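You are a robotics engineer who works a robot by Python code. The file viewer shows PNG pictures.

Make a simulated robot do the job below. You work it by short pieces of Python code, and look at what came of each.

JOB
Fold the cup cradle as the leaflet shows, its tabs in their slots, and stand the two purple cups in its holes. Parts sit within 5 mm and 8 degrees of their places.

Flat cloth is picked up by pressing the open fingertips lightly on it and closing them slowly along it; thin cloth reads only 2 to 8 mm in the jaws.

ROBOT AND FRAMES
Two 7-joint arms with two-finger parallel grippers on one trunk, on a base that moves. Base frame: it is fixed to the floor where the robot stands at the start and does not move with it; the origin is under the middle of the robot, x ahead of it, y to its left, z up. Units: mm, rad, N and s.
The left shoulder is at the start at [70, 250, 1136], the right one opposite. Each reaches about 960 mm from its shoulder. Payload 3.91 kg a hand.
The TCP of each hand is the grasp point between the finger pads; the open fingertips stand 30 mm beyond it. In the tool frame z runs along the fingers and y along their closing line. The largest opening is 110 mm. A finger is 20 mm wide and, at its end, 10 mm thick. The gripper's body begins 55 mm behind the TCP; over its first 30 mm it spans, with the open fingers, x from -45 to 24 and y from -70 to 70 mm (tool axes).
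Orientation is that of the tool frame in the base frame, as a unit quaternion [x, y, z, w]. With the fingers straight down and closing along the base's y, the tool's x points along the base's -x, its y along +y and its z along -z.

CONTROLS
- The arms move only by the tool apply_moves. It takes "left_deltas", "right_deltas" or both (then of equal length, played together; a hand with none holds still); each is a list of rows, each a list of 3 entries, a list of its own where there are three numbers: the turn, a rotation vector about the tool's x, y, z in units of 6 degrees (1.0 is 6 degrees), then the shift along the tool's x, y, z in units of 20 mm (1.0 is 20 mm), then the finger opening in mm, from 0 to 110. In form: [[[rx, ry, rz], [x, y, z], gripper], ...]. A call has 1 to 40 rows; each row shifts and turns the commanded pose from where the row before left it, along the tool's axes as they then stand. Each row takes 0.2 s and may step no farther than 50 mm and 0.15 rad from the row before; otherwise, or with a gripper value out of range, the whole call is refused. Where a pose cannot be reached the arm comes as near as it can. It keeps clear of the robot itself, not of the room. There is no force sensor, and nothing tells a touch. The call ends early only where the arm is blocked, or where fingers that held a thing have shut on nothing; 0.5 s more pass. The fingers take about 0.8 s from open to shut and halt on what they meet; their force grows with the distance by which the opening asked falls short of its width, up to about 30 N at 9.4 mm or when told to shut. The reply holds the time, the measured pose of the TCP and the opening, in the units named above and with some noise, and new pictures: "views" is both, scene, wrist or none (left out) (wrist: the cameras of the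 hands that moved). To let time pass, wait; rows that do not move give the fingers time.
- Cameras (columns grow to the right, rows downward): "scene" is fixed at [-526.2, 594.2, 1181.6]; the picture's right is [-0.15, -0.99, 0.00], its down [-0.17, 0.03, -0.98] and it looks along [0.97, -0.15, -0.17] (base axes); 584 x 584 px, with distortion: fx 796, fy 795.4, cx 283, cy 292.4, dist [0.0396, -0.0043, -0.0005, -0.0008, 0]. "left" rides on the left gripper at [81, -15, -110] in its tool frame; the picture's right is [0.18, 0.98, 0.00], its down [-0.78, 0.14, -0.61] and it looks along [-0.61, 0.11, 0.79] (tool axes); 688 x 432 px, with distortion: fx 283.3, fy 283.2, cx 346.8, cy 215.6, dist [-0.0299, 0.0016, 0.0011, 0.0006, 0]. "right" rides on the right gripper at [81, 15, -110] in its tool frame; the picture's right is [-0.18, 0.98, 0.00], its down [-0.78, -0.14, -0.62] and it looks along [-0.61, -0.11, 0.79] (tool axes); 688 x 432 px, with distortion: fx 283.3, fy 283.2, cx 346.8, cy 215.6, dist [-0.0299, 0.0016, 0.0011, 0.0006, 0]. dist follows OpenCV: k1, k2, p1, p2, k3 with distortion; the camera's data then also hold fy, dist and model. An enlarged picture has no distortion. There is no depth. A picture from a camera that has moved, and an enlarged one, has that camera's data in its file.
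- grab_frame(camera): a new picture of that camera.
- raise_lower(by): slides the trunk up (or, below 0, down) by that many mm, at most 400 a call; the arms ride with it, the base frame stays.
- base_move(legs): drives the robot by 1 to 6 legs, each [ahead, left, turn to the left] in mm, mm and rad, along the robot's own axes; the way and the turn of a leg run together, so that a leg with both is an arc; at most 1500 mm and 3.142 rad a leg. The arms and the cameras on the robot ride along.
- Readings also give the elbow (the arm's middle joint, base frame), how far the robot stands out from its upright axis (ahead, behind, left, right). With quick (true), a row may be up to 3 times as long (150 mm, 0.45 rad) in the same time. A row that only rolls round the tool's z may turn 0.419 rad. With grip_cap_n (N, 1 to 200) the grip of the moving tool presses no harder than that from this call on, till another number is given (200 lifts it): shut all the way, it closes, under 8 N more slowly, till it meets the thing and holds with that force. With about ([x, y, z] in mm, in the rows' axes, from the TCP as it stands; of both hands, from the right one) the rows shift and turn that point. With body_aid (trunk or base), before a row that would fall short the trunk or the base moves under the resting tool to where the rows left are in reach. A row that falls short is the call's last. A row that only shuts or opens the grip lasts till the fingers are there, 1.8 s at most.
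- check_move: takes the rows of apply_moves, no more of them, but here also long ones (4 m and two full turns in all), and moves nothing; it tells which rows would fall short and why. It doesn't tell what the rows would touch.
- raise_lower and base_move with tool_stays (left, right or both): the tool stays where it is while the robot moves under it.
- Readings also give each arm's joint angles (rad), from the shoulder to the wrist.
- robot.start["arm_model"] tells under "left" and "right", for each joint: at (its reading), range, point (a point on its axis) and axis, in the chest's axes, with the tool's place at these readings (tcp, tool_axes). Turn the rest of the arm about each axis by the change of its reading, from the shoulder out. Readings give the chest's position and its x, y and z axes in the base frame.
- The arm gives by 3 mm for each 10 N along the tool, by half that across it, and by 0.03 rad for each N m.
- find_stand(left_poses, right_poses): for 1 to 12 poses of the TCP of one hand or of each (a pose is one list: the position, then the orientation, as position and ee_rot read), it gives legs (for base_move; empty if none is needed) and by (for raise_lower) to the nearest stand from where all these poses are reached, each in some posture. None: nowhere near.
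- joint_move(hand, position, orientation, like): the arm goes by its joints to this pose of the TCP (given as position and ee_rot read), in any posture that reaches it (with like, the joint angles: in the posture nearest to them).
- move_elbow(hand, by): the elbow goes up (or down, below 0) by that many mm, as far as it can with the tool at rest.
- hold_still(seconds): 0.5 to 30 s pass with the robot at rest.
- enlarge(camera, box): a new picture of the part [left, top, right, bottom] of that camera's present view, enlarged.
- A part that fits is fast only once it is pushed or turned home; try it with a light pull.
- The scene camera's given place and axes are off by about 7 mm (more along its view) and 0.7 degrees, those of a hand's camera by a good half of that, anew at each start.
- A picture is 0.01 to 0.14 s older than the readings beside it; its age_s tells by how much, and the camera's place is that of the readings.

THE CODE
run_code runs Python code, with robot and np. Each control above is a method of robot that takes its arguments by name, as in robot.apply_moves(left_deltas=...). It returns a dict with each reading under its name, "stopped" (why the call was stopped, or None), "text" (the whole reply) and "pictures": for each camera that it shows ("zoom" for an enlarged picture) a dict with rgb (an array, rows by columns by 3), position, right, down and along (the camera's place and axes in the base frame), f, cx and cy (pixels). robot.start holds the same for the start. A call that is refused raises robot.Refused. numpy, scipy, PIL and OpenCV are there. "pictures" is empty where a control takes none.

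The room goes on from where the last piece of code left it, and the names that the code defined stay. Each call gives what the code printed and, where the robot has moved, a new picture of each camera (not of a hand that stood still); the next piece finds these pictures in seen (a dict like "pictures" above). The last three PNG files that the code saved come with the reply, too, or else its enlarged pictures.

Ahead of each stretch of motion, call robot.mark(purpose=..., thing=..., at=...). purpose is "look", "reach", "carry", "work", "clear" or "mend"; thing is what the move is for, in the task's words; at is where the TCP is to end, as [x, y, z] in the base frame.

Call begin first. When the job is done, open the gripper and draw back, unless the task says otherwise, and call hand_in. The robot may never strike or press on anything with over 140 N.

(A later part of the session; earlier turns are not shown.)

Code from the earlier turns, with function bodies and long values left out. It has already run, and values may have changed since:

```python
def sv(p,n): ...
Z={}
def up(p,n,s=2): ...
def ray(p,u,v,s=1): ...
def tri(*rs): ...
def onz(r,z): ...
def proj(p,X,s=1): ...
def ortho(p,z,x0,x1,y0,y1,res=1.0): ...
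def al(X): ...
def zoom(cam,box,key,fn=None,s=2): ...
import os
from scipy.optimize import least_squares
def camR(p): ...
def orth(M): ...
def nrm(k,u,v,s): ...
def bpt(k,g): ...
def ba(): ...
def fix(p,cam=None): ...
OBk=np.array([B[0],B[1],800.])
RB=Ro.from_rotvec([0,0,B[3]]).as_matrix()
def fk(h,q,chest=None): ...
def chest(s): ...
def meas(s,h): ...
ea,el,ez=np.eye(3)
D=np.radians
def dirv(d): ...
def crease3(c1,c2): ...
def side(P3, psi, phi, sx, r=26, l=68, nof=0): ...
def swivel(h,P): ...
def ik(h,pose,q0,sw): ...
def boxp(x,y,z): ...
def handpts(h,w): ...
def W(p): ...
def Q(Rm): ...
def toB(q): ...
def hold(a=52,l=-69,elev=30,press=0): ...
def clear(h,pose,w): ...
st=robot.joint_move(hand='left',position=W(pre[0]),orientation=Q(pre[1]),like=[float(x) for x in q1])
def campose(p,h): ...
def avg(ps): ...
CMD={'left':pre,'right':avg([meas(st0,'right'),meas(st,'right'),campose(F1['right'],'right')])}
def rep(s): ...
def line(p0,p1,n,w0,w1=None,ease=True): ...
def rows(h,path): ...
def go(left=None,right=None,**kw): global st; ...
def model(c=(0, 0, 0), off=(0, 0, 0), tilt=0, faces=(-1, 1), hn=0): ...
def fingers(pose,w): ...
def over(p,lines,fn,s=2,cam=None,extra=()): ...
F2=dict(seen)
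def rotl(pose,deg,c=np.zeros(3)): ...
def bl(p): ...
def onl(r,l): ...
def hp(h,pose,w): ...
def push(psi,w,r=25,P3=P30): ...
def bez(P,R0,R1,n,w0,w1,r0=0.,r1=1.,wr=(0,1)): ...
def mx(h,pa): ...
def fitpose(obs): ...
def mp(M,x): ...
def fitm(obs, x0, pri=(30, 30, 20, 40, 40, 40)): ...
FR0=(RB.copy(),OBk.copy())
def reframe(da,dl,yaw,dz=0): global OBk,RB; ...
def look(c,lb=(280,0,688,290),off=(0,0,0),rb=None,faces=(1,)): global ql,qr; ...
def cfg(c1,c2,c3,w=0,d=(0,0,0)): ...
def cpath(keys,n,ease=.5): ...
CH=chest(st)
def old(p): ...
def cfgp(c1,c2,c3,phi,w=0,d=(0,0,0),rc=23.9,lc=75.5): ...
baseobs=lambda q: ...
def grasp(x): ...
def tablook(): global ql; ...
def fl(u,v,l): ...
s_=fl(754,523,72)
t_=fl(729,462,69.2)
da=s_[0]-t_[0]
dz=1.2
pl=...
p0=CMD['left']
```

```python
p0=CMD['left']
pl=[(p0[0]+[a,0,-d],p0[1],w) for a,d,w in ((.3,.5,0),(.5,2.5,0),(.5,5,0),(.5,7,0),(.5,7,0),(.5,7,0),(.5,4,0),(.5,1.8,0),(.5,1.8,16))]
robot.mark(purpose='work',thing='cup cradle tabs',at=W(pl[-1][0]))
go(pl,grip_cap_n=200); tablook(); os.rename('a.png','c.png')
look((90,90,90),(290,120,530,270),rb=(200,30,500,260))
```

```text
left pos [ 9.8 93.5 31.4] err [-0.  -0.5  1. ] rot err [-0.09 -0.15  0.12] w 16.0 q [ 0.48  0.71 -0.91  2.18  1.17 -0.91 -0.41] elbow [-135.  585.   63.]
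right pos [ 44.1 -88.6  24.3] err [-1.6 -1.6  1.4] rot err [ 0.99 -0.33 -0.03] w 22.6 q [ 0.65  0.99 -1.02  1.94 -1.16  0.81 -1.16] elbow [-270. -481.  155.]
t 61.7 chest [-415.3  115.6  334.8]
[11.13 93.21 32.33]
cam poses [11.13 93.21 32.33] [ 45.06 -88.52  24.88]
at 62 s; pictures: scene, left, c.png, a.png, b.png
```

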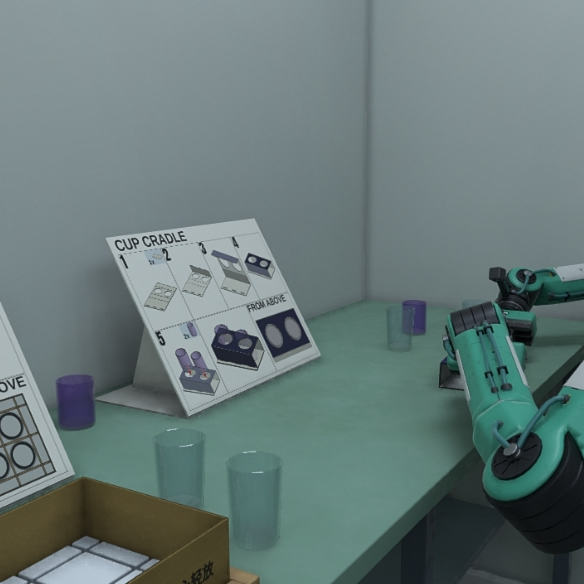

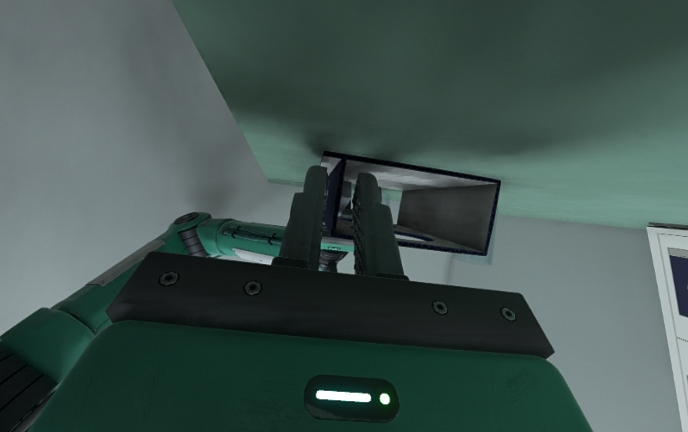

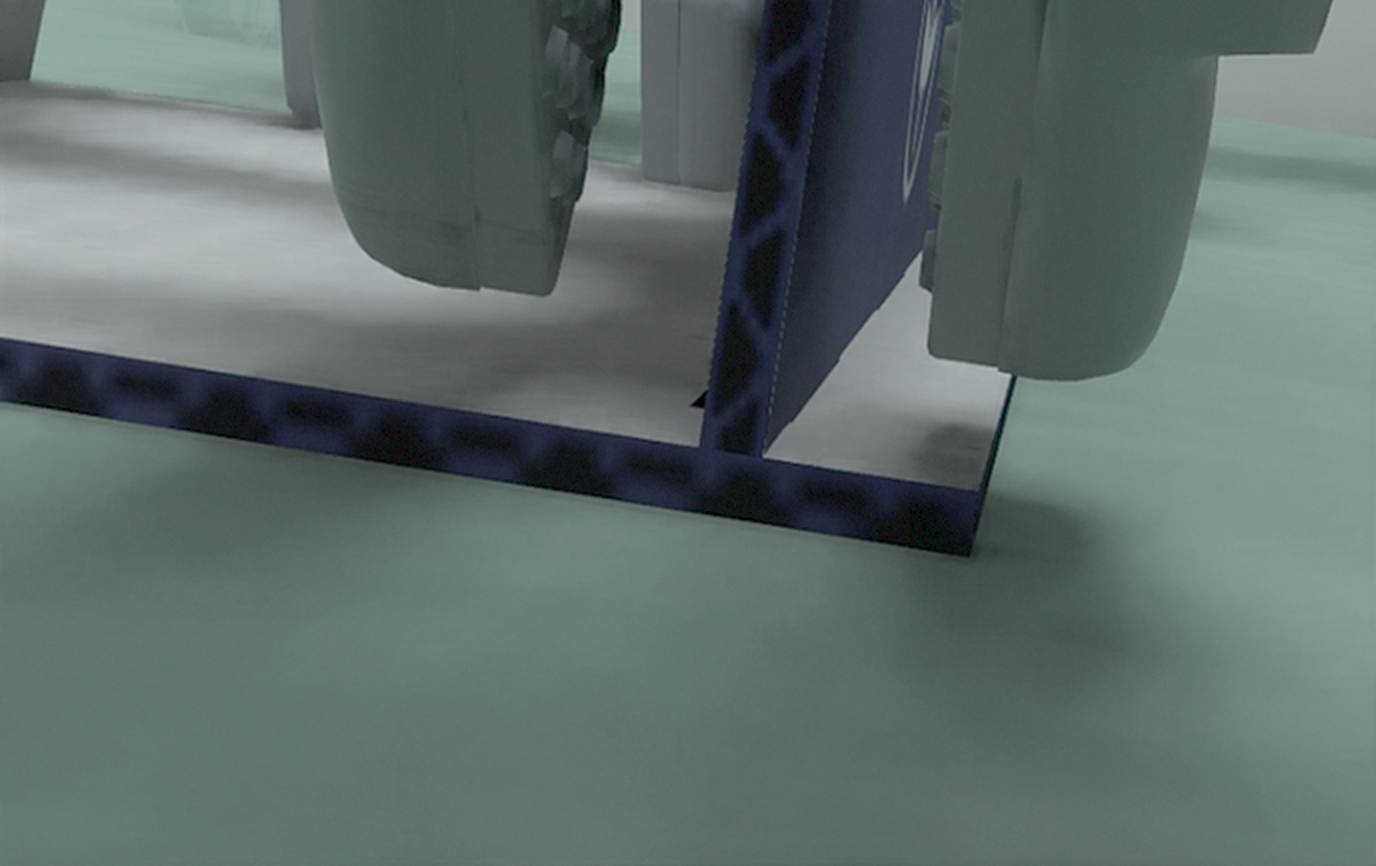

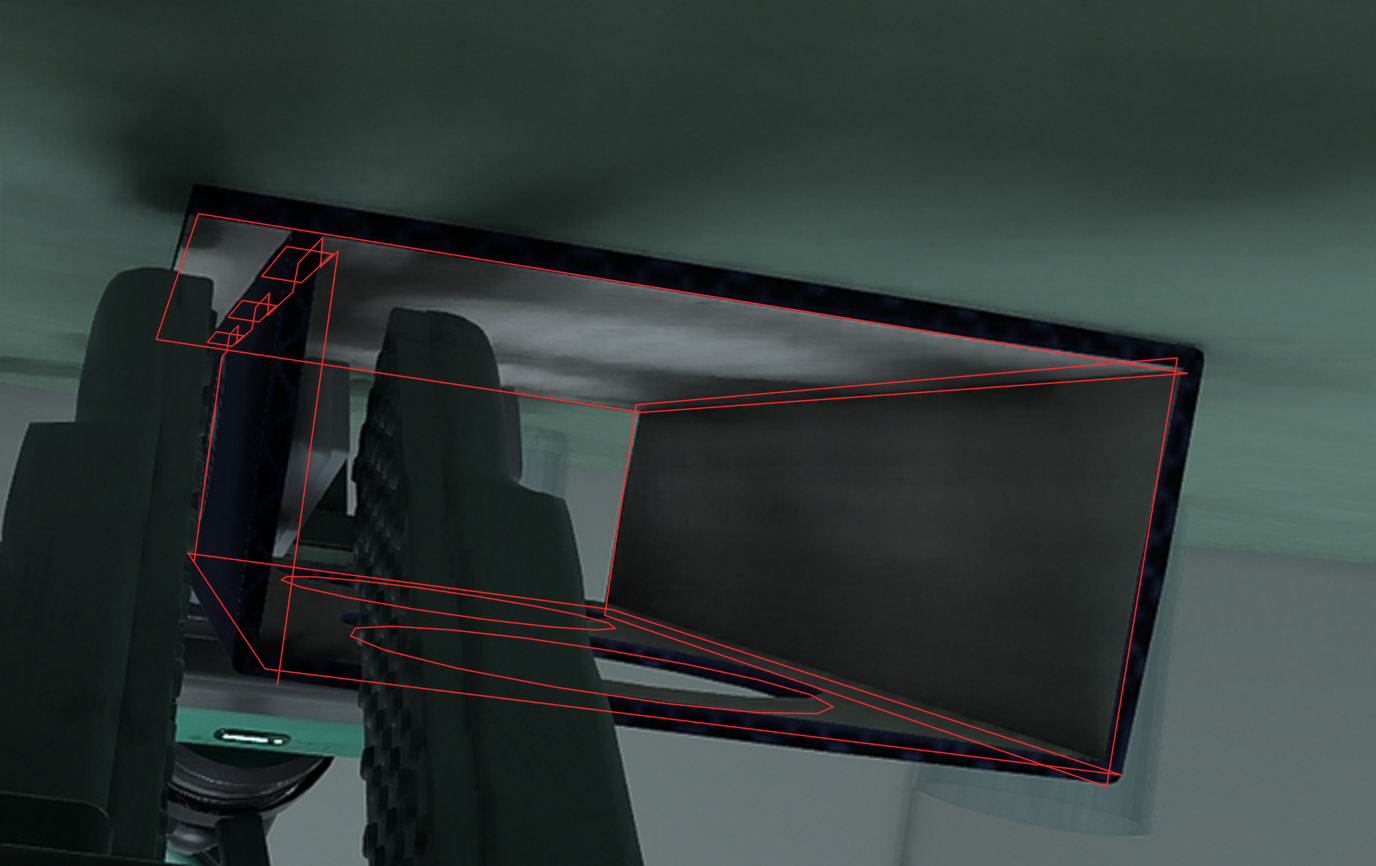

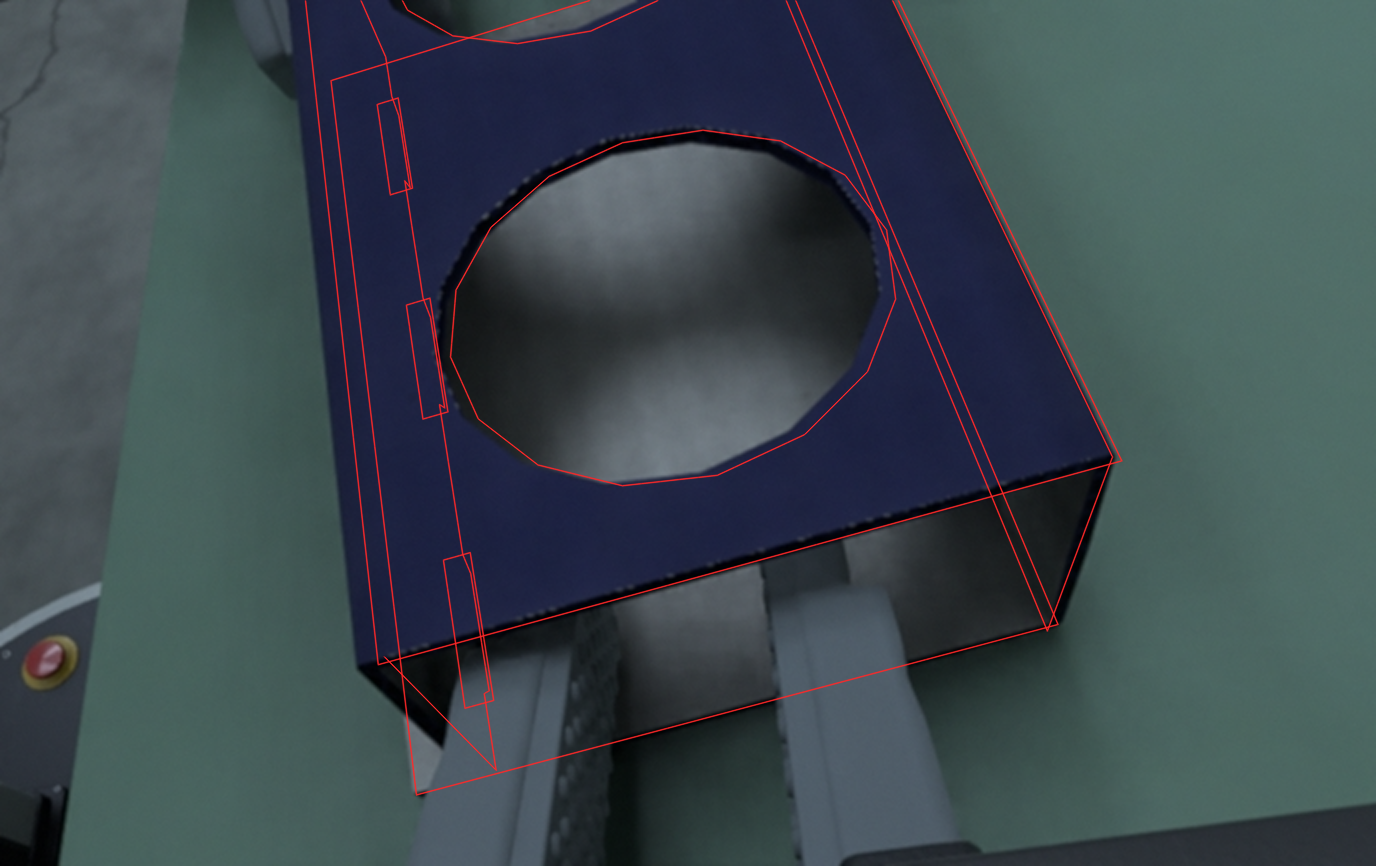

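```python
def circ(c,r,n=48): t=np.linspace(0,2*np.pi,n+1); return np.array(c)+r*np.stack([np.cos(t),np.sin(t),0*t],1)
def fitcup(q,rim,bot,x0,rb=2.5):
    def f(x):
        out=[]
        for P,(z,r) in((rim,(x[3],x[2])),(bot,(0.3,x[2]-rb))):
            uv=proj(q,circ([x[0],x[1],z],r,1500),2); c=uv.mean(0)
            for p in P:
                i=np.argmin(np.linalg.norm(uv[:-1]-p,axis=1)); d=uv[i+1]-uv[i];e=p-uv[i]; out.append((d[0]*e[1]-d[1]*e[0])/np.linalg.norm(d))
        return out
    s=least_squares(f,x0);print(s.x,s.fun.round(1));return s.x
def new(p): return RB.T@(FR0[0]@np.array(p,float)+FR0[1]-OBk)
cu1=fitcup(fix(Z['p1']),[(298,372),(744,330),(570,283),(450,408),(400,305),(660,381)],[(520,936),(640,922),(420,931)],[*new([477,508,0])[:2],26.5,68])
cu2=fitcup(fix(Z['p2']),[(233,342),(498,346),(365,317),(365,368)],[(365,693),(430,688)],[*new([292,-319,0])[:2],26.5,68])
te1=fitcup(fix(Z['p2']),[(62,402),(371,407),(215,374),(215,435)],[(210,868),(280,861)],[*new([261,-170,0])[:2],29,88],rb=7)
te2=fitcup(fix(Z['p2']),[(864,336),(1170,345),(1015,310),(1015,366)],[(1005,782),(1070,778)],[*new([151,-308,0])[:2],29,88],rb=7)
p=robot.start['pictures']['left']; over(p,[circ([*cu1[:2],cu1[3]],cu1[2]),circ([*cu1[:2],0],cu1[2])],'a.png',cam='left')
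over(F2['right'],[circ([*c[:2],z],c[2]) for c in(cu2,te1,te2) for z in(0,c[3])],'b.png',cam='right')
```

```text
[536.07 482.95  27.09  68.64] [-0.1 -0.6  1.8  1.6 -0.4 -0.2 -0.9  1.7 -0.8]
[ 252.21 -301.78   27.07   68.51] [-0.4 -0.2  1.4  1.6  0.8 -0.8]
[ 323.32 -379.54  275.51   89.42] [ -0.1   1.6 -31.2  29.8   3.8  -3.8]
[  402.15 -1324.19  1115.85    88.84] [  0.6   2.2 -29.4  26.6   3.   -3. ]
at 62 s; pictures: a.png, b.png
```

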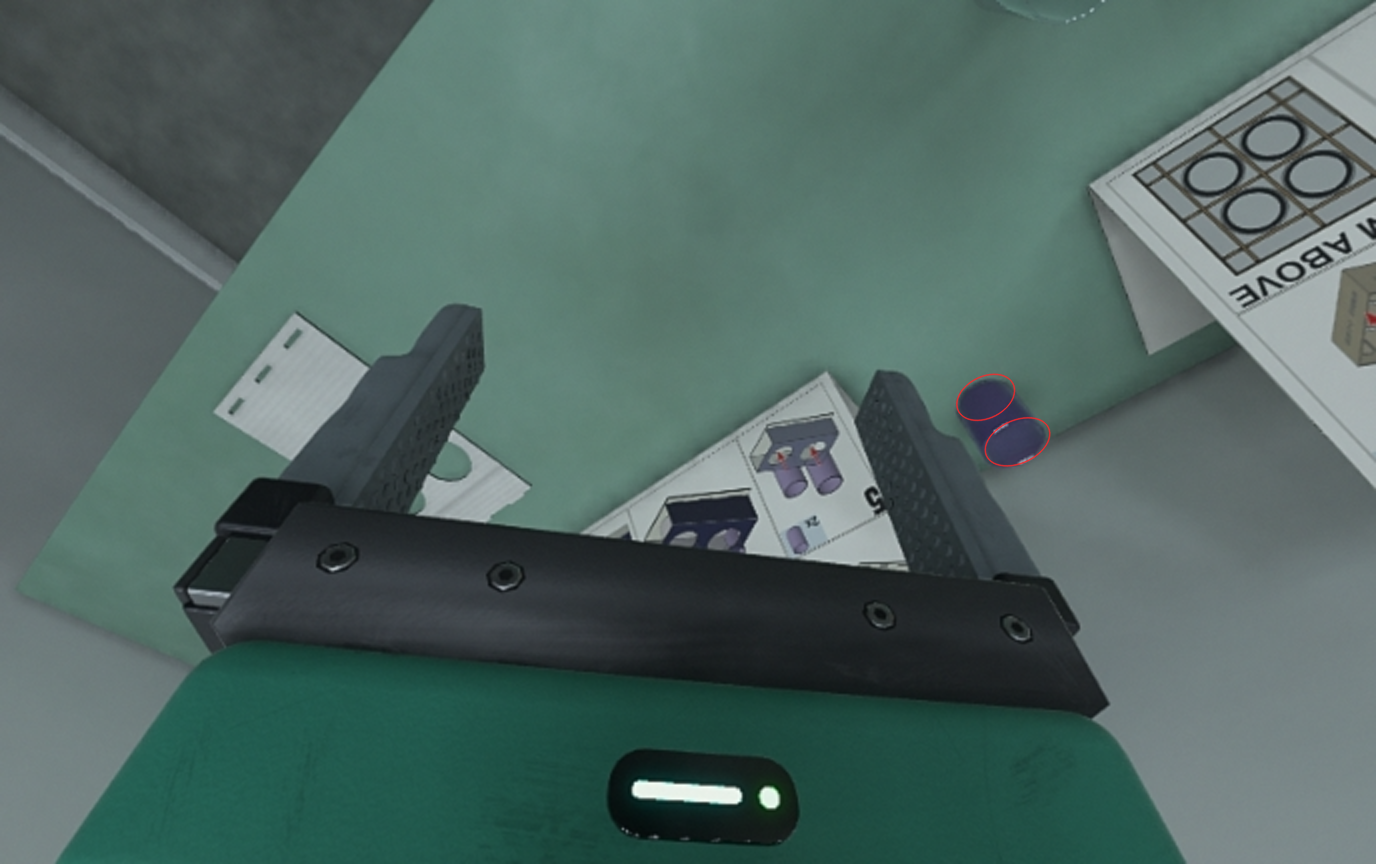

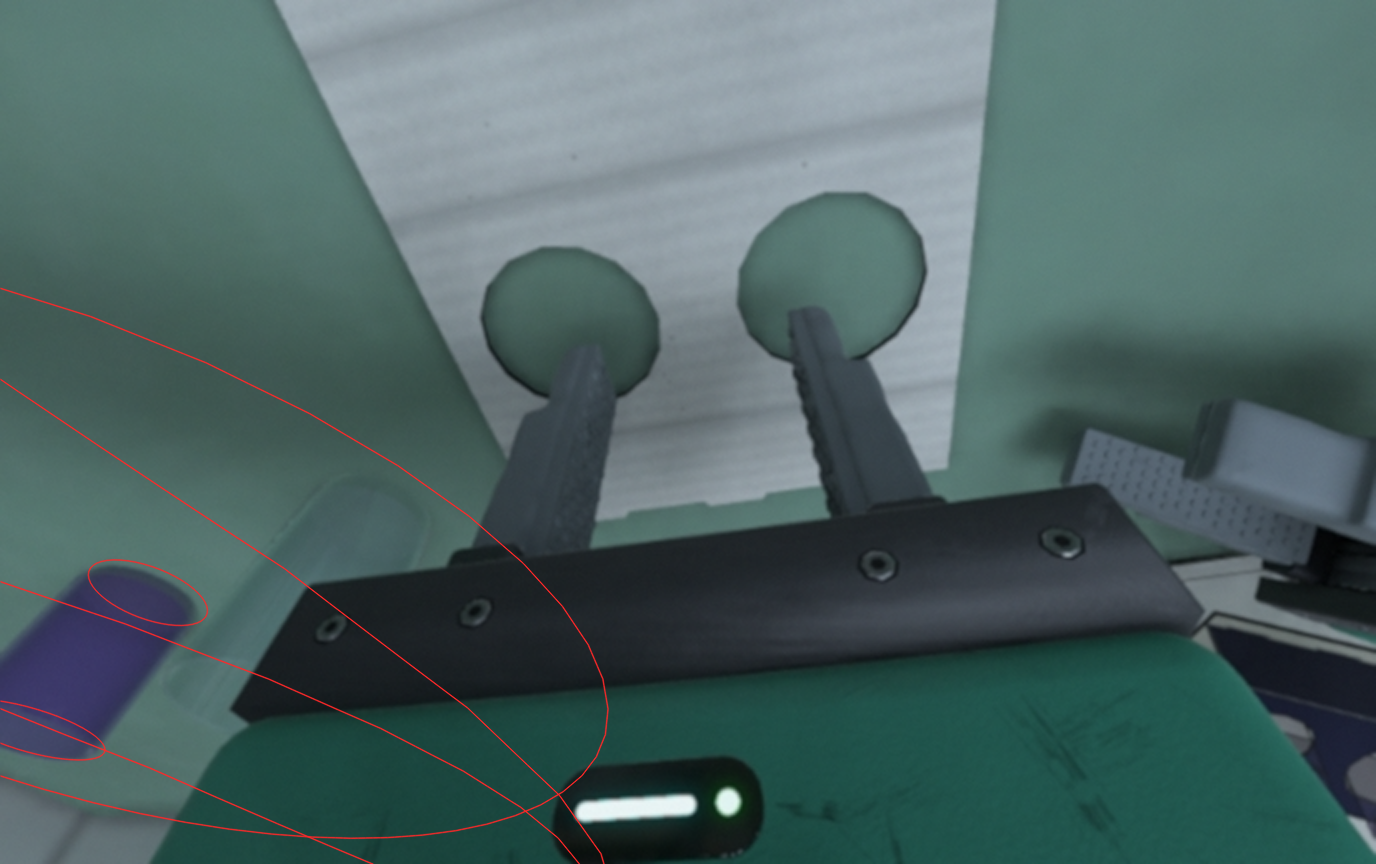

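```python
def dense(h,w):
    s=-1 if h=='left' else 1
    def bx(x,y,z): return boxp(*[np.linspace(*v,max(2,int(abs(v[1]-v[0])/9)+1)) for v in(x,y,z)])
    return np.vstack([bx((-10,10),(k*w/2,k*(w/2+10)),(0,30)) for k in(-1,1)]+[bx((-10,10),(k*w/2,k*(w/2+15)),(-55,0)) for k in(-1,1)]+[bx((-24,24),(-57,57),(-100,-55)),bx((-45,-24),(-20,20),(-92,-55)),bx((76,107),(s*2,s*32),(-135,-105)),bx((-30,30),(-30,30),(-150,-100))])
def oldv(P): return (P@RB.T+OBk-FR0[1])@FR0[0]
def obst(P):
    O=oldv(P);d={}
    for n,c in dict(t1=(261,-170),t2=(151,-308),t3=(170,643),t4=(51,668)).items():
        d[n]=np.hypot(np.maximum(np.linalg.norm(O[:,:2]-c,axis=1)-31,0),np.maximum(O[:,2]-92,0))
    d['leaf']=np.linalg.norm(np.maximum([(357-O[:,0])*.879+O[:,2]*.477,O[:,1]-405,-22-O[:,1],O[:,2]-268],0),axis=0)
    d['leaf2']=np.linalg.norm(np.maximum([(335-O[:,0])*.879+O[:,2]*.477,645-O[:,1]],0),axis=0)
    d['wall']=548-O[:,0]; d['table']=np.linalg.norm(np.maximum([-50-O[:,0],O[:,2]],0),axis=0)
    return d
def audit(h,pa,step=2,load=None):
    global CH
    CH=chest(st);q=np.array(st[h+'_joint angles']);sw=swivel(h,fk(h,q)[2]);best={}
    for i,(p,Rm,w) in enumerate(pa):
        q,e=ik(h,(p,Rm),q,sw);J=fk(h,q)[2]
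        Pt=dense(h,w) if load is None else np.vstack([dense(h,w),load])
        d=obst(Pt@Rm.T+p); f=obst(np.linspace(J[3],J[5],12)); rad=np.linspace(66,46,12)
        for k in d:
            for nm,v in((k,d[k].min()),('arm-'+k,(f[k]-rad).min())):
                if v<best.get(nm,(1e9,))[0]: best[nm]=(round(float(v)),i)
        if i%step==0 or i==len(pa)-1: print(i,p.round(),q,round(e,3),old(J[3]).round())
    print(mx(h,pa),{k:v for k,v in best.items() if v[0]<70})
def Rtilt(az,elev):
    d=np.array([np.cos(D(az)),np.sin(D(az)),0]);z=d*np.cos(D(elev))-ez*np.sin(D(elev));x=-d*np.sin(D(elev))-ez*np.cos(D(elev));return np.stack([x,np.cross(z,x),z],1)
RL=Rtilt(-5,38); gL=np.array([cu1[0],cu1[1],62.5])-17*RL[:,2]
RR=Rtilt(0,90); gR=np.array([cu2[0],cu2[1],77.5])
p0=CMD['left']; a1=p0[0]-30*p0[1][:,2]
pl=[(p0[0]-d*p0[1][:,2],p0[1],16) for d in(3,10,19,30)]+bez([a1,a1-70*p0[1][:,2]+[0,0,30],new([230,480,170]),gL-65*RL[:,2]],p0[1],RL,20,16,80,0,.95,(.15,.6))
p0=CMD['right']; a1=p0[0]+[0,0,4]-30*p0[1][:,2]
pr=[(p0[0]+[0,0,u]-d*p0[1][:,2],p0[1],24) for u,d in((4.5,0),(5,4),(5,15),(4,30))]+bez([a1,a1+[0,-25,110],[150,-250,215],gR+[0,0,55]],p0[1],RR,20,24,80,0.05,.95,(.2,.7))
audit('left',pl);audit('right',pr)
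print(robot.check_move(left_deltas=rows('left',pl),right_deltas=rows('right',pr))['text'])
```

```text
0 [10. 97. 32.] [ 0.48  0.71 -0.9   2.18  1.2  -0.92 -0.43] 0.0 [-210.  531.   64.]
2 [ 10. 110.  41.] [ 0.45  0.73 -0.84  2.2   1.23 -0.94 -0.45] 0.0 [-218.  538.   67.]
4 [ 11. 126.  56.] [ 0.42  0.77 -0.78  2.25  1.21 -0.96 -0.38] 0.0 [-231.  548.   70.]
6 [ 26. 158.  77.] [ 0.36  0.81 -0.65  2.3   1.16 -0.98 -0.27] 0.0 [-250.  562.   75.]
8 [ 60. 204.  97.] [ 0.29  0.85 -0.48  2.31  1.16 -1.01 -0.2 ] 0.0 [-270.  575.   83.]
10 [108. 259. 114.] [ 0.26  0.89 -0.32  2.25  1.18 -1.04 -0.16] 0.0 [-280.  586.   93.]
12 [167. 317. 127.] [ 0.29  0.92 -0.24  2.13  1.18 -1.04 -0.11] 0.0 [-276.  595.  105.]
14 [233. 372. 135.] [ 0.38  0.93 -0.25  1.97  1.14 -1.03 -0.06] 0.0 [-257.  599.  119.]
16 [300. 421. 137.] [ 0.52  0.93 -0.33  1.78  1.07 -1.   -0.  ] 0.0 [-226.  597.  134.]
18 [366. 458. 134.] [ 0.68  0.89 -0.46  1.57  0.98 -0.96  0.07] 0.0 [-188.  587.  148.]
20 [422. 480. 125.] [ 0.83  0.83 -0.58  1.37  0.88 -0.92  0.16] 0.0 [-148.  569.  162.]
22 [461. 488. 116.] [ 0.93  0.76 -0.66  1.21  0.78 -0.88  0.27] 0.0 [-116.  548.  171.]
23 [472. 489. 113.] [ 0.96  0.74 -0.69  1.15  0.79 -0.86  0.24] 0.0 [-108.  542.  175.]
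(np.float64(0.089), np.float64(43.2)) {'leaf': (48, 21), 'table': (5, 0), 'arm-table': (67, 0)}
0 [ 46. -87.  27.] [ 0.68  0.98 -1.04  1.94 -1.18  0.82 -1.13] 0.0 [-203. -543.  158.]
2 [  44. -100.   35.] [ 0.66  1.01 -1.    1.94 -1.16  0.85 -1.14] 0.0 [-211. -548.  162.]
4 [  43. -114.   48.] [ 0.64  1.03 -0.95  1.95 -1.14  0.89 -1.15] 0.0 [-219. -555.  168.]
6 [  45. -121.   70.] [ 0.76  1.04 -0.99  1.94 -1.14  1.01 -1.21] 0.0 [-202. -555.  184.]
8 [  54. -136.  100.] [ 0.91  1.03 -1.04  1.91 -1.12  1.16 -1.31] 0.0 [-179. -553.  208.]
10 [  72. -159.  130.] [ 1.07  1.01 -1.1   1.83 -1.12  1.33 -1.45] 0.0 [-154. -547.  234.]
12 [  99. -188.  154.] [ 1.22  0.96 -1.17  1.72 -1.15  1.5  -1.64] 0.0 [-127. -536.  259.]
14 [ 134. -219.  168.] [ 1.32  0.9  -1.22  1.58 -1.23  1.65 -1.88] 0.0 [-101. -519.  278.]
16 [ 170. -249.  169.] [ 1.38  0.83 -1.25  1.45 -1.35  1.73 -2.14] 0.0 [ -79. -501.  289.]
18 [ 203. -273.  161.] [ 1.4   0.77 -1.27  1.34 -1.5   1.76 -2.39] 0.0 [ -63. -484.  292.]
20 [ 230. -290.  148.] [ 1.4   0.73 -1.27  1.27 -1.65  1.74 -2.6 ] 0.0 [ -52. -471.  290.]
22 [ 248. -299.  136.] [ 1.39  0.71 -1.28  1.26 -1.76  1.7  -2.75] 0.0 [ -48. -465.  285.]
23 [ 252. -302.  132.] [ 1.39  0.7  -1.28  1.23 -1.76  1.69 -2.76] 0.0 [ -46. -462.  284.]
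(np.float64(0.122), np.float64(24.3)) {'t1': (50, 20), 't2': (38, 16), 'arm-t2': (31, 0), 'table': (4, 0)}
every row is in reach
at 62 s; pictures: scene
```

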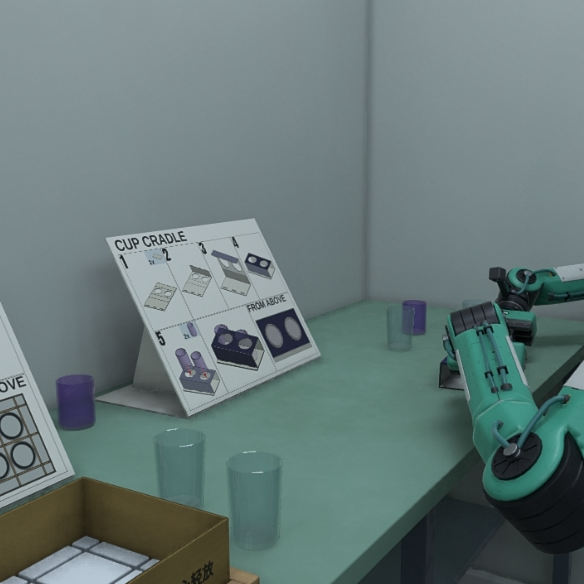

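```python
RR=Rtilt(-25,90)
pr=pr[:4]+bez([a1,a1+[0,-25,110],[150,-250,215],gR+[0,0,55]],CMD['right'][1],RR,20,24,80,0.05,.95,(.2,.7))
audit('right',pr,30)
robot.mark(purpose='clear',thing='cup cradle',at=W(pl[3][0]))
go(pl[:4],pr[:4])
zoom('left',(300,60,520,200),'t','c.png')
if not st['stopped']:
    robot.mark(purpose='reach',thing='purple cups',at=W(gL))
    go(pl[4:],pr[4:])
    zoom('left',(230,90,460,235),'t','a.png');zoom('right',(220,70,480,235),'u','b.png')
    over(Z['t'],[circ([*cu1[:2],cu1[3]],cu1[2]),circ([*cu1[:2],0],cu1[2]-2.5)],'a.png')
    over(Z['u'],[circ([*cu2[:2],cu2[3]],cu2[2]),circ([*cu2[:2],0],cu2[2]-2.5)],'b.png')
    print(campose(Z['t'],'left')[0],campose(Z['u'],'right')[0])
```

```text
0 [ 46. -87.  27.] [ 0.68  0.98 -1.04  1.94 -1.18  0.82 -1.13] 0.0 [-203. -543.  158.]
23 [ 252. -302.  132.] [ 1.39  0.7  -1.28  1.23 -1.76  1.69 -2.32] 0.0 [ -46. -462.  284.]
(np.float64(0.101), np.float64(24.3)) {'t1': (50, 20), 't2': (39, 17), 'arm-t2': (31, 0), 'table': (4, 0)}
left pos [  8.6 118.5  46.8] err [-0.8 -0.2 -0.8] rot err [-0.09 -0.15  0.12] w 16.0 q [ 0.48  0.78 -0.87  2.23  1.24 -0.91 -0.42] elbow [-139.  609.   81.]
right pos [  40.6 -113.7   37.5] err [-1.9 -0.9 -4.4] rot err [ 0.09 -0.13  0.2 ] w 22.6 q [ 0.65  1.05 -0.99  1.96 -1.12  0.85 -1.18] elbow [-283. -493.  173.]
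t 63.5 chest [-414.5  115.2  335.9]
left pos [473.7 488.  112.8] err [ 2.  -0.6 -0.2] rot err [-0.21  0.19  0.06] w 80.1 q [ 0.91  0.72 -0.58  1.18  0.74 -0.91  0.21] elbow [-35. 579. 159.]
right pos [ 250.2 -302.   128.7] err [-2.  -0.2 -3.8] rot err [-0.17  0.15  0.03] w 80.4 q [ 1.35  0.71 -1.21  1.27 -1.8   1.72 -2.32] elbow [-100. -425.  269.]
t 68.5 chest [-411.   115.5  335.6]
[473.19 487.67 112.69] [ 250.51 -302.48  128.68]
at 69 s; pictures: scene, right, left, c.png, a.png, b.png
```

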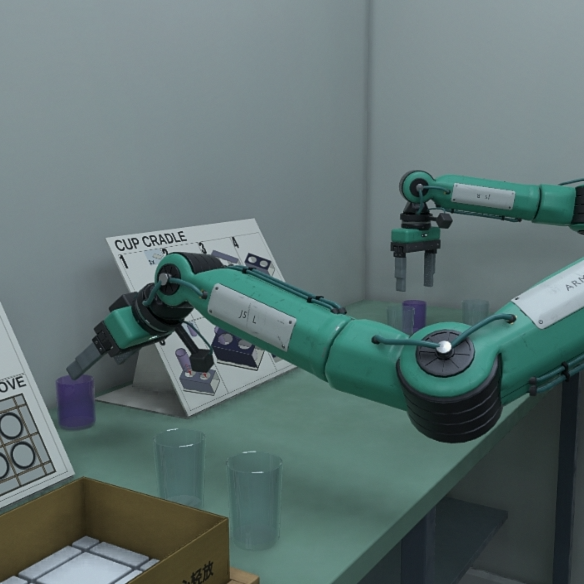

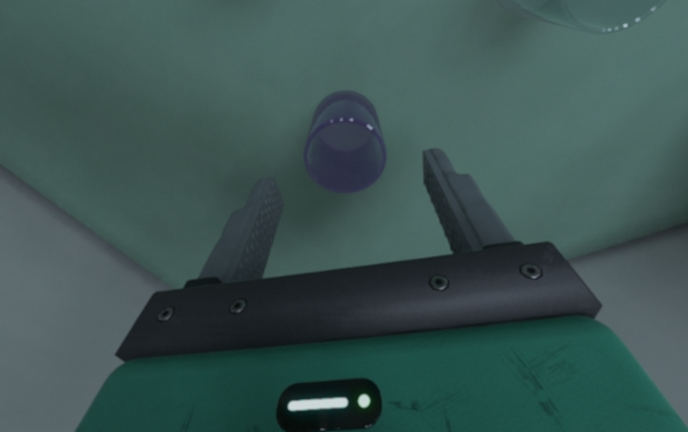

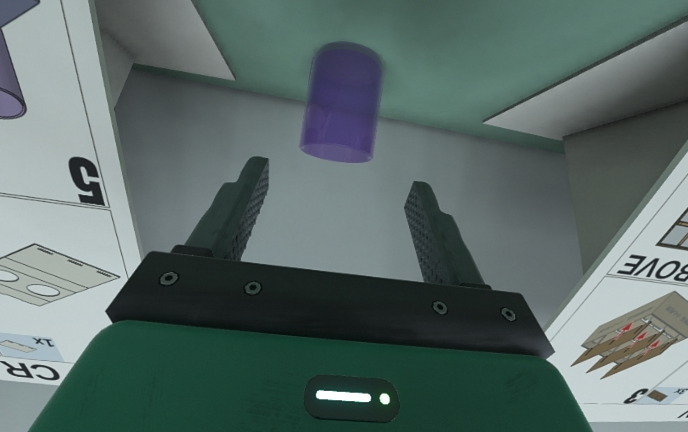

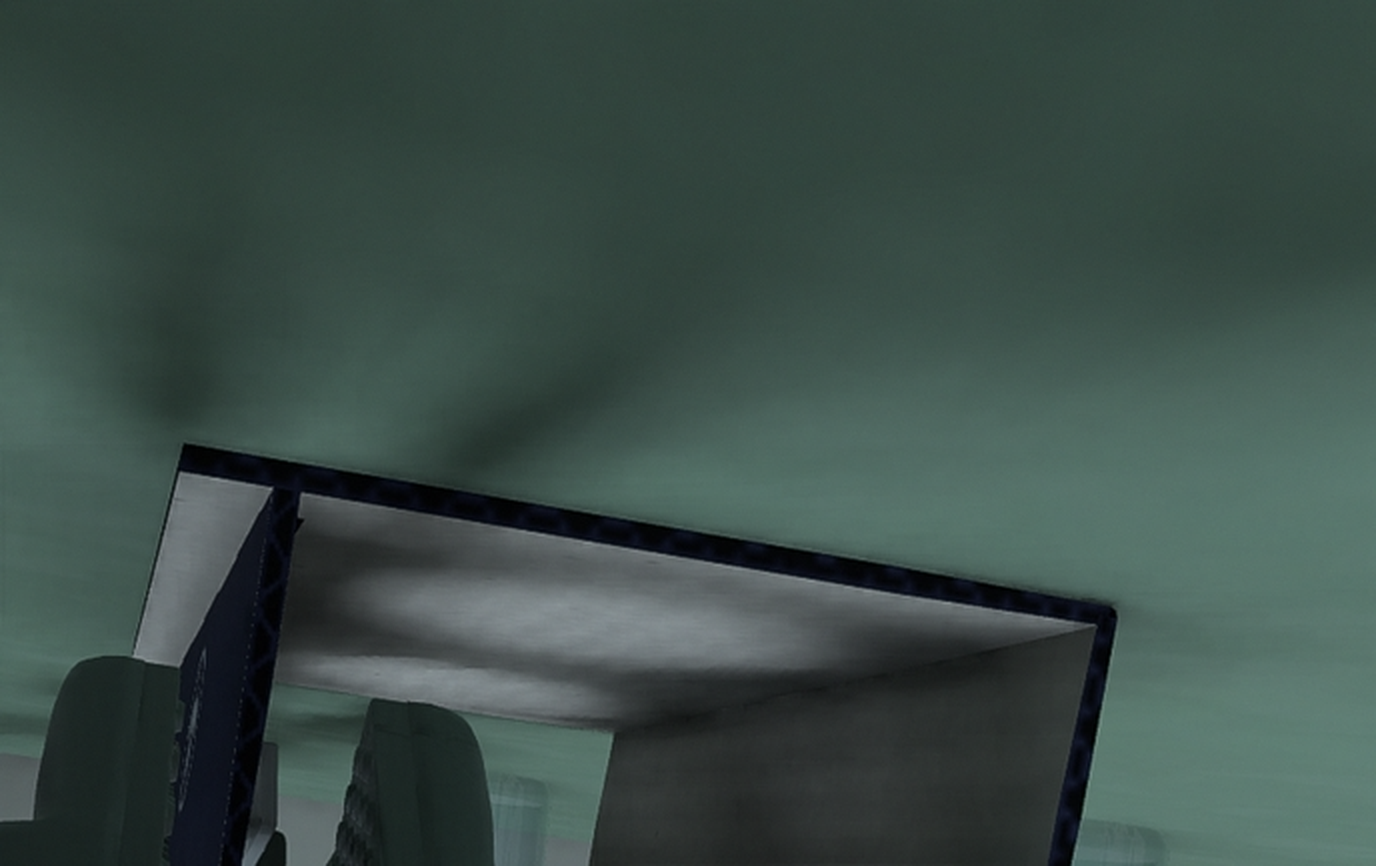

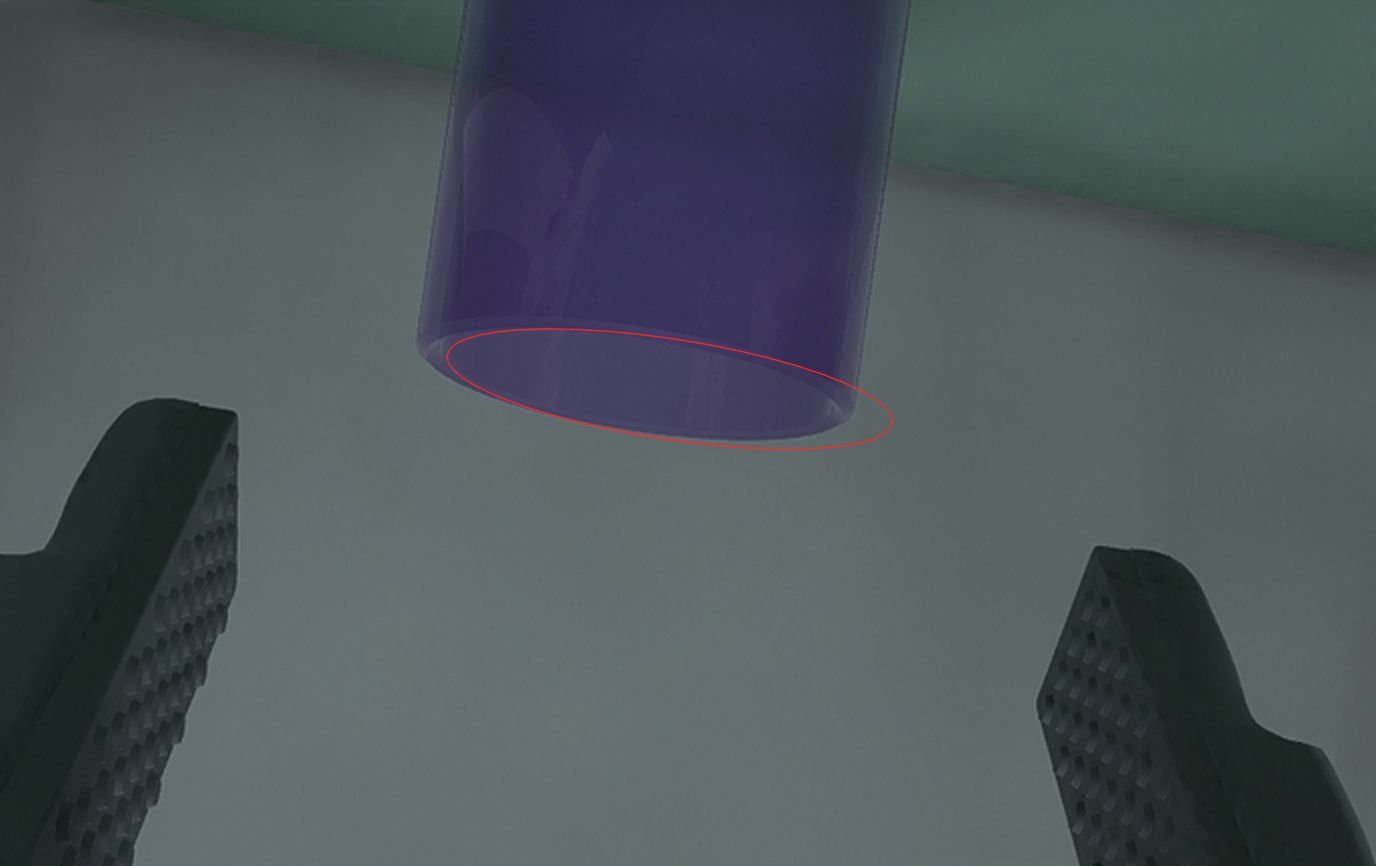

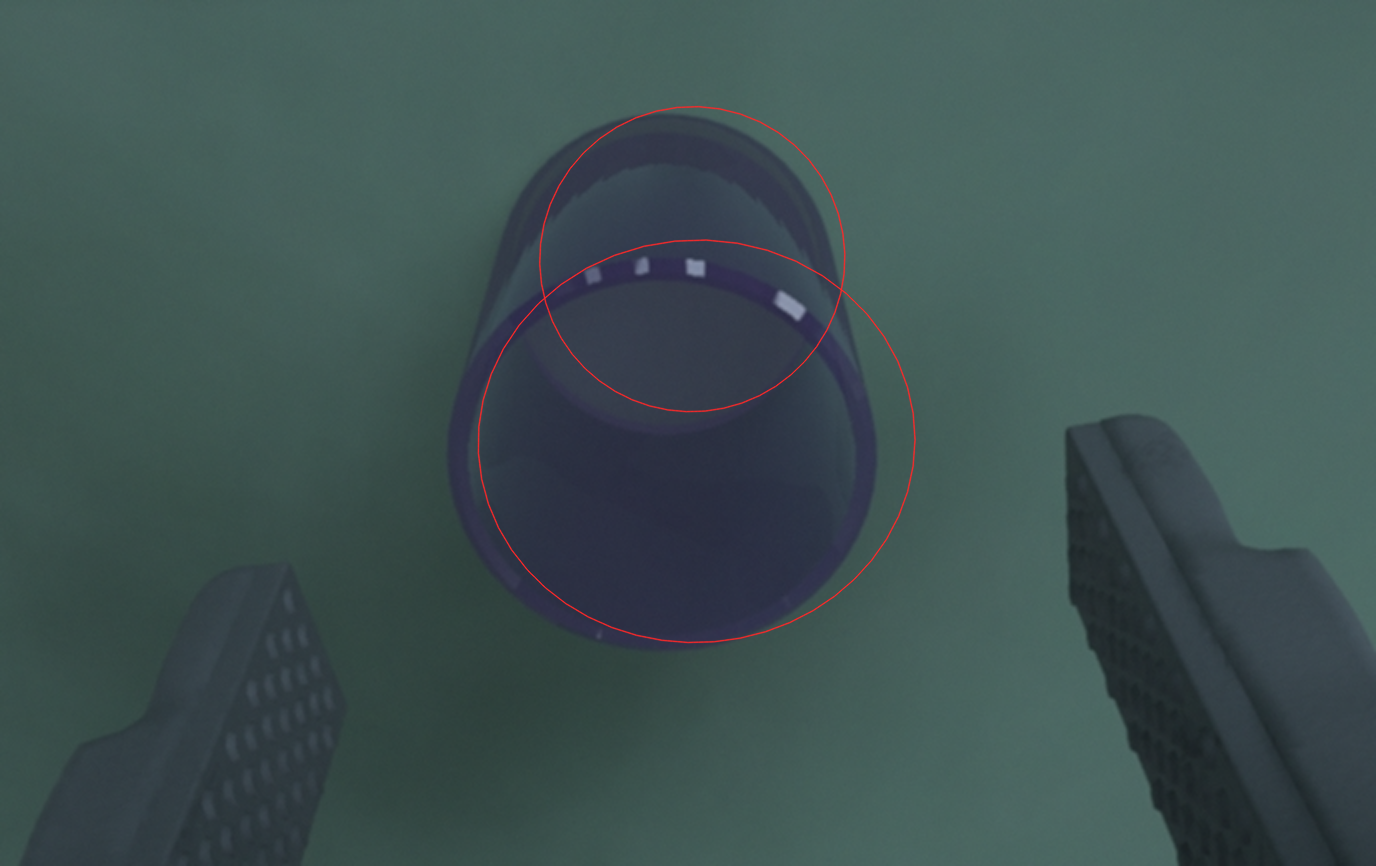

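```python
for h,k in(('left','t'),('right','u')): CMD[h]=(avg([meas(st,h),campose(Z[k],h)])[0],CMD[h][1])
def fitrim(q,rim,x0,r=None,z=None):
    def f(x):
        uv=proj(q,circ([x[0],x[1],z if z else x[2]],r if r else x[2],1500),2);out=[]
        for p in rim:
            i=np.argmin(np.linalg.norm(uv[:-1]-p,axis=1)); d=uv[i+1]-uv[i];e=p-uv[i]; out.append((d[0]*e[1]-d[1]*e[0])/np.linalg.norm(d))
        return out
    s=least_squares(f,x0);print(s.x,s.fun.round(1));return s.x
rimR=[(447,455),(877,455),(662,257),(662,651),(510,596),(812,595)]
rimL=[(416,340),(855,410),(520,317),(740,440),(560,417),(720,342)]
c2=fitrim(fix(Z['u']),rimR,[252,-306,27],z=68.2)
c1=fitrim(fix(Z['t']),rimL,[536,479,68],r=c2[2])
lf=fix(seen['left'],'left'); print('near foot',onz(ray(lf,345,41),0))
gL=np.array([c1[0],c1[1],62.3])-17*RL[:,2]; gR=np.array([c2[0],c2[1],77.3]); print(gL,gR)
```

```text
[ 251.26 -306.4    26.89] [-1.   0.5  0.1 -0.5  1.6 -0.7]
[536.4  478.71  67.94] [-0.7 -0.8  0.6  1.1  1.9  2. ]
near foot [512.44 475.1    0.  ]
[523.06 479.88  72.77] [ 251.26 -306.4    77.3 ]
at 69 s; pictures: none, as the robot has not moved
```

```python
pl=line(CMD['left'],(gL,RL),6,80,68);pr=line(CMD['right'],(gR,RR),6,80,68)
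pl+=[pl[-1],(gL,RL,0)];pr+=[pr[-1],(gR,RR,0)]
audit('left',pl[:-1],30);audit('right',pr[:-1],30)
robot.mark(purpose='reach',thing='purple cups',at=W(gR))
go(pl,pr,grip_cap_n=15)
zoom('left',(210,90,480,260),'t','a.png');zoom('right',(220,110,480,275),'u','b.png')
over(Z['t'],[circ([*c1[:2],68.1],26.9),circ([*c1[:2],0],24.4)],'a.png')
over(Z['u'],[circ([*c2[:2],68.1],26.9),circ([*c2[:2],0],24.4)],'b.png')
print(campose(Z['t'],'left')[0],campose(Z['u'],'right')[0])
```

```text
0 [479. 487. 108.] [ 0.93  0.7  -0.6   1.13  0.75 -0.88  0.19] 0.0 [-100.  530.  161.]
6 [523. 480.  73.] [ 1.03  0.59 -0.68  0.85  0.81 -0.74  0.08] 0.0 [-61. 494. 175.]
(np.float64(0.0), np.float64(13.1)) {'leaf': (43, 5), 'wall': (58, 5), 'table': (47, 5)}
0 [ 250. -303.  123.] [ 1.33  0.71 -1.21  1.26 -1.81  1.71 -2.32] 0.0 [ -47. -464.  268.]
6 [ 251. -306.   77.] [ 1.26  0.7  -1.2   1.23 -1.85  1.65 -2.34] 0.0 [ -51. -461.  246.]
(np.float64(0.0), np.float64(10.5)) {'t1': (57, 0), 'table': (48, 5)}
left pos [522.1 480.2  72.1] err [-1.   0.3 -0.7] rot err [-0.02  0.32 -0.19] w 53.0 q [ 1.    0.58 -0.6   0.88  0.77 -0.78  0.06] elbow [  0. 531. 163.]
right pos [ 251.7 -306.6   76.4] err [ 0.4 -0.2 -0.9] rot err [0.06 0.25 0.15] w 53.4 q [ 1.28  0.71 -1.23  1.25 -1.83  1.64 -2.34] elbow [-104. -421.  250.]
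t 71.2 chest [-410.9  115.4  335.6]
[520.39 480.1   73.34] [ 251.86 -306.12   75.73]
at 71 s; pictures: scene, right, left, a.png, b.png
```

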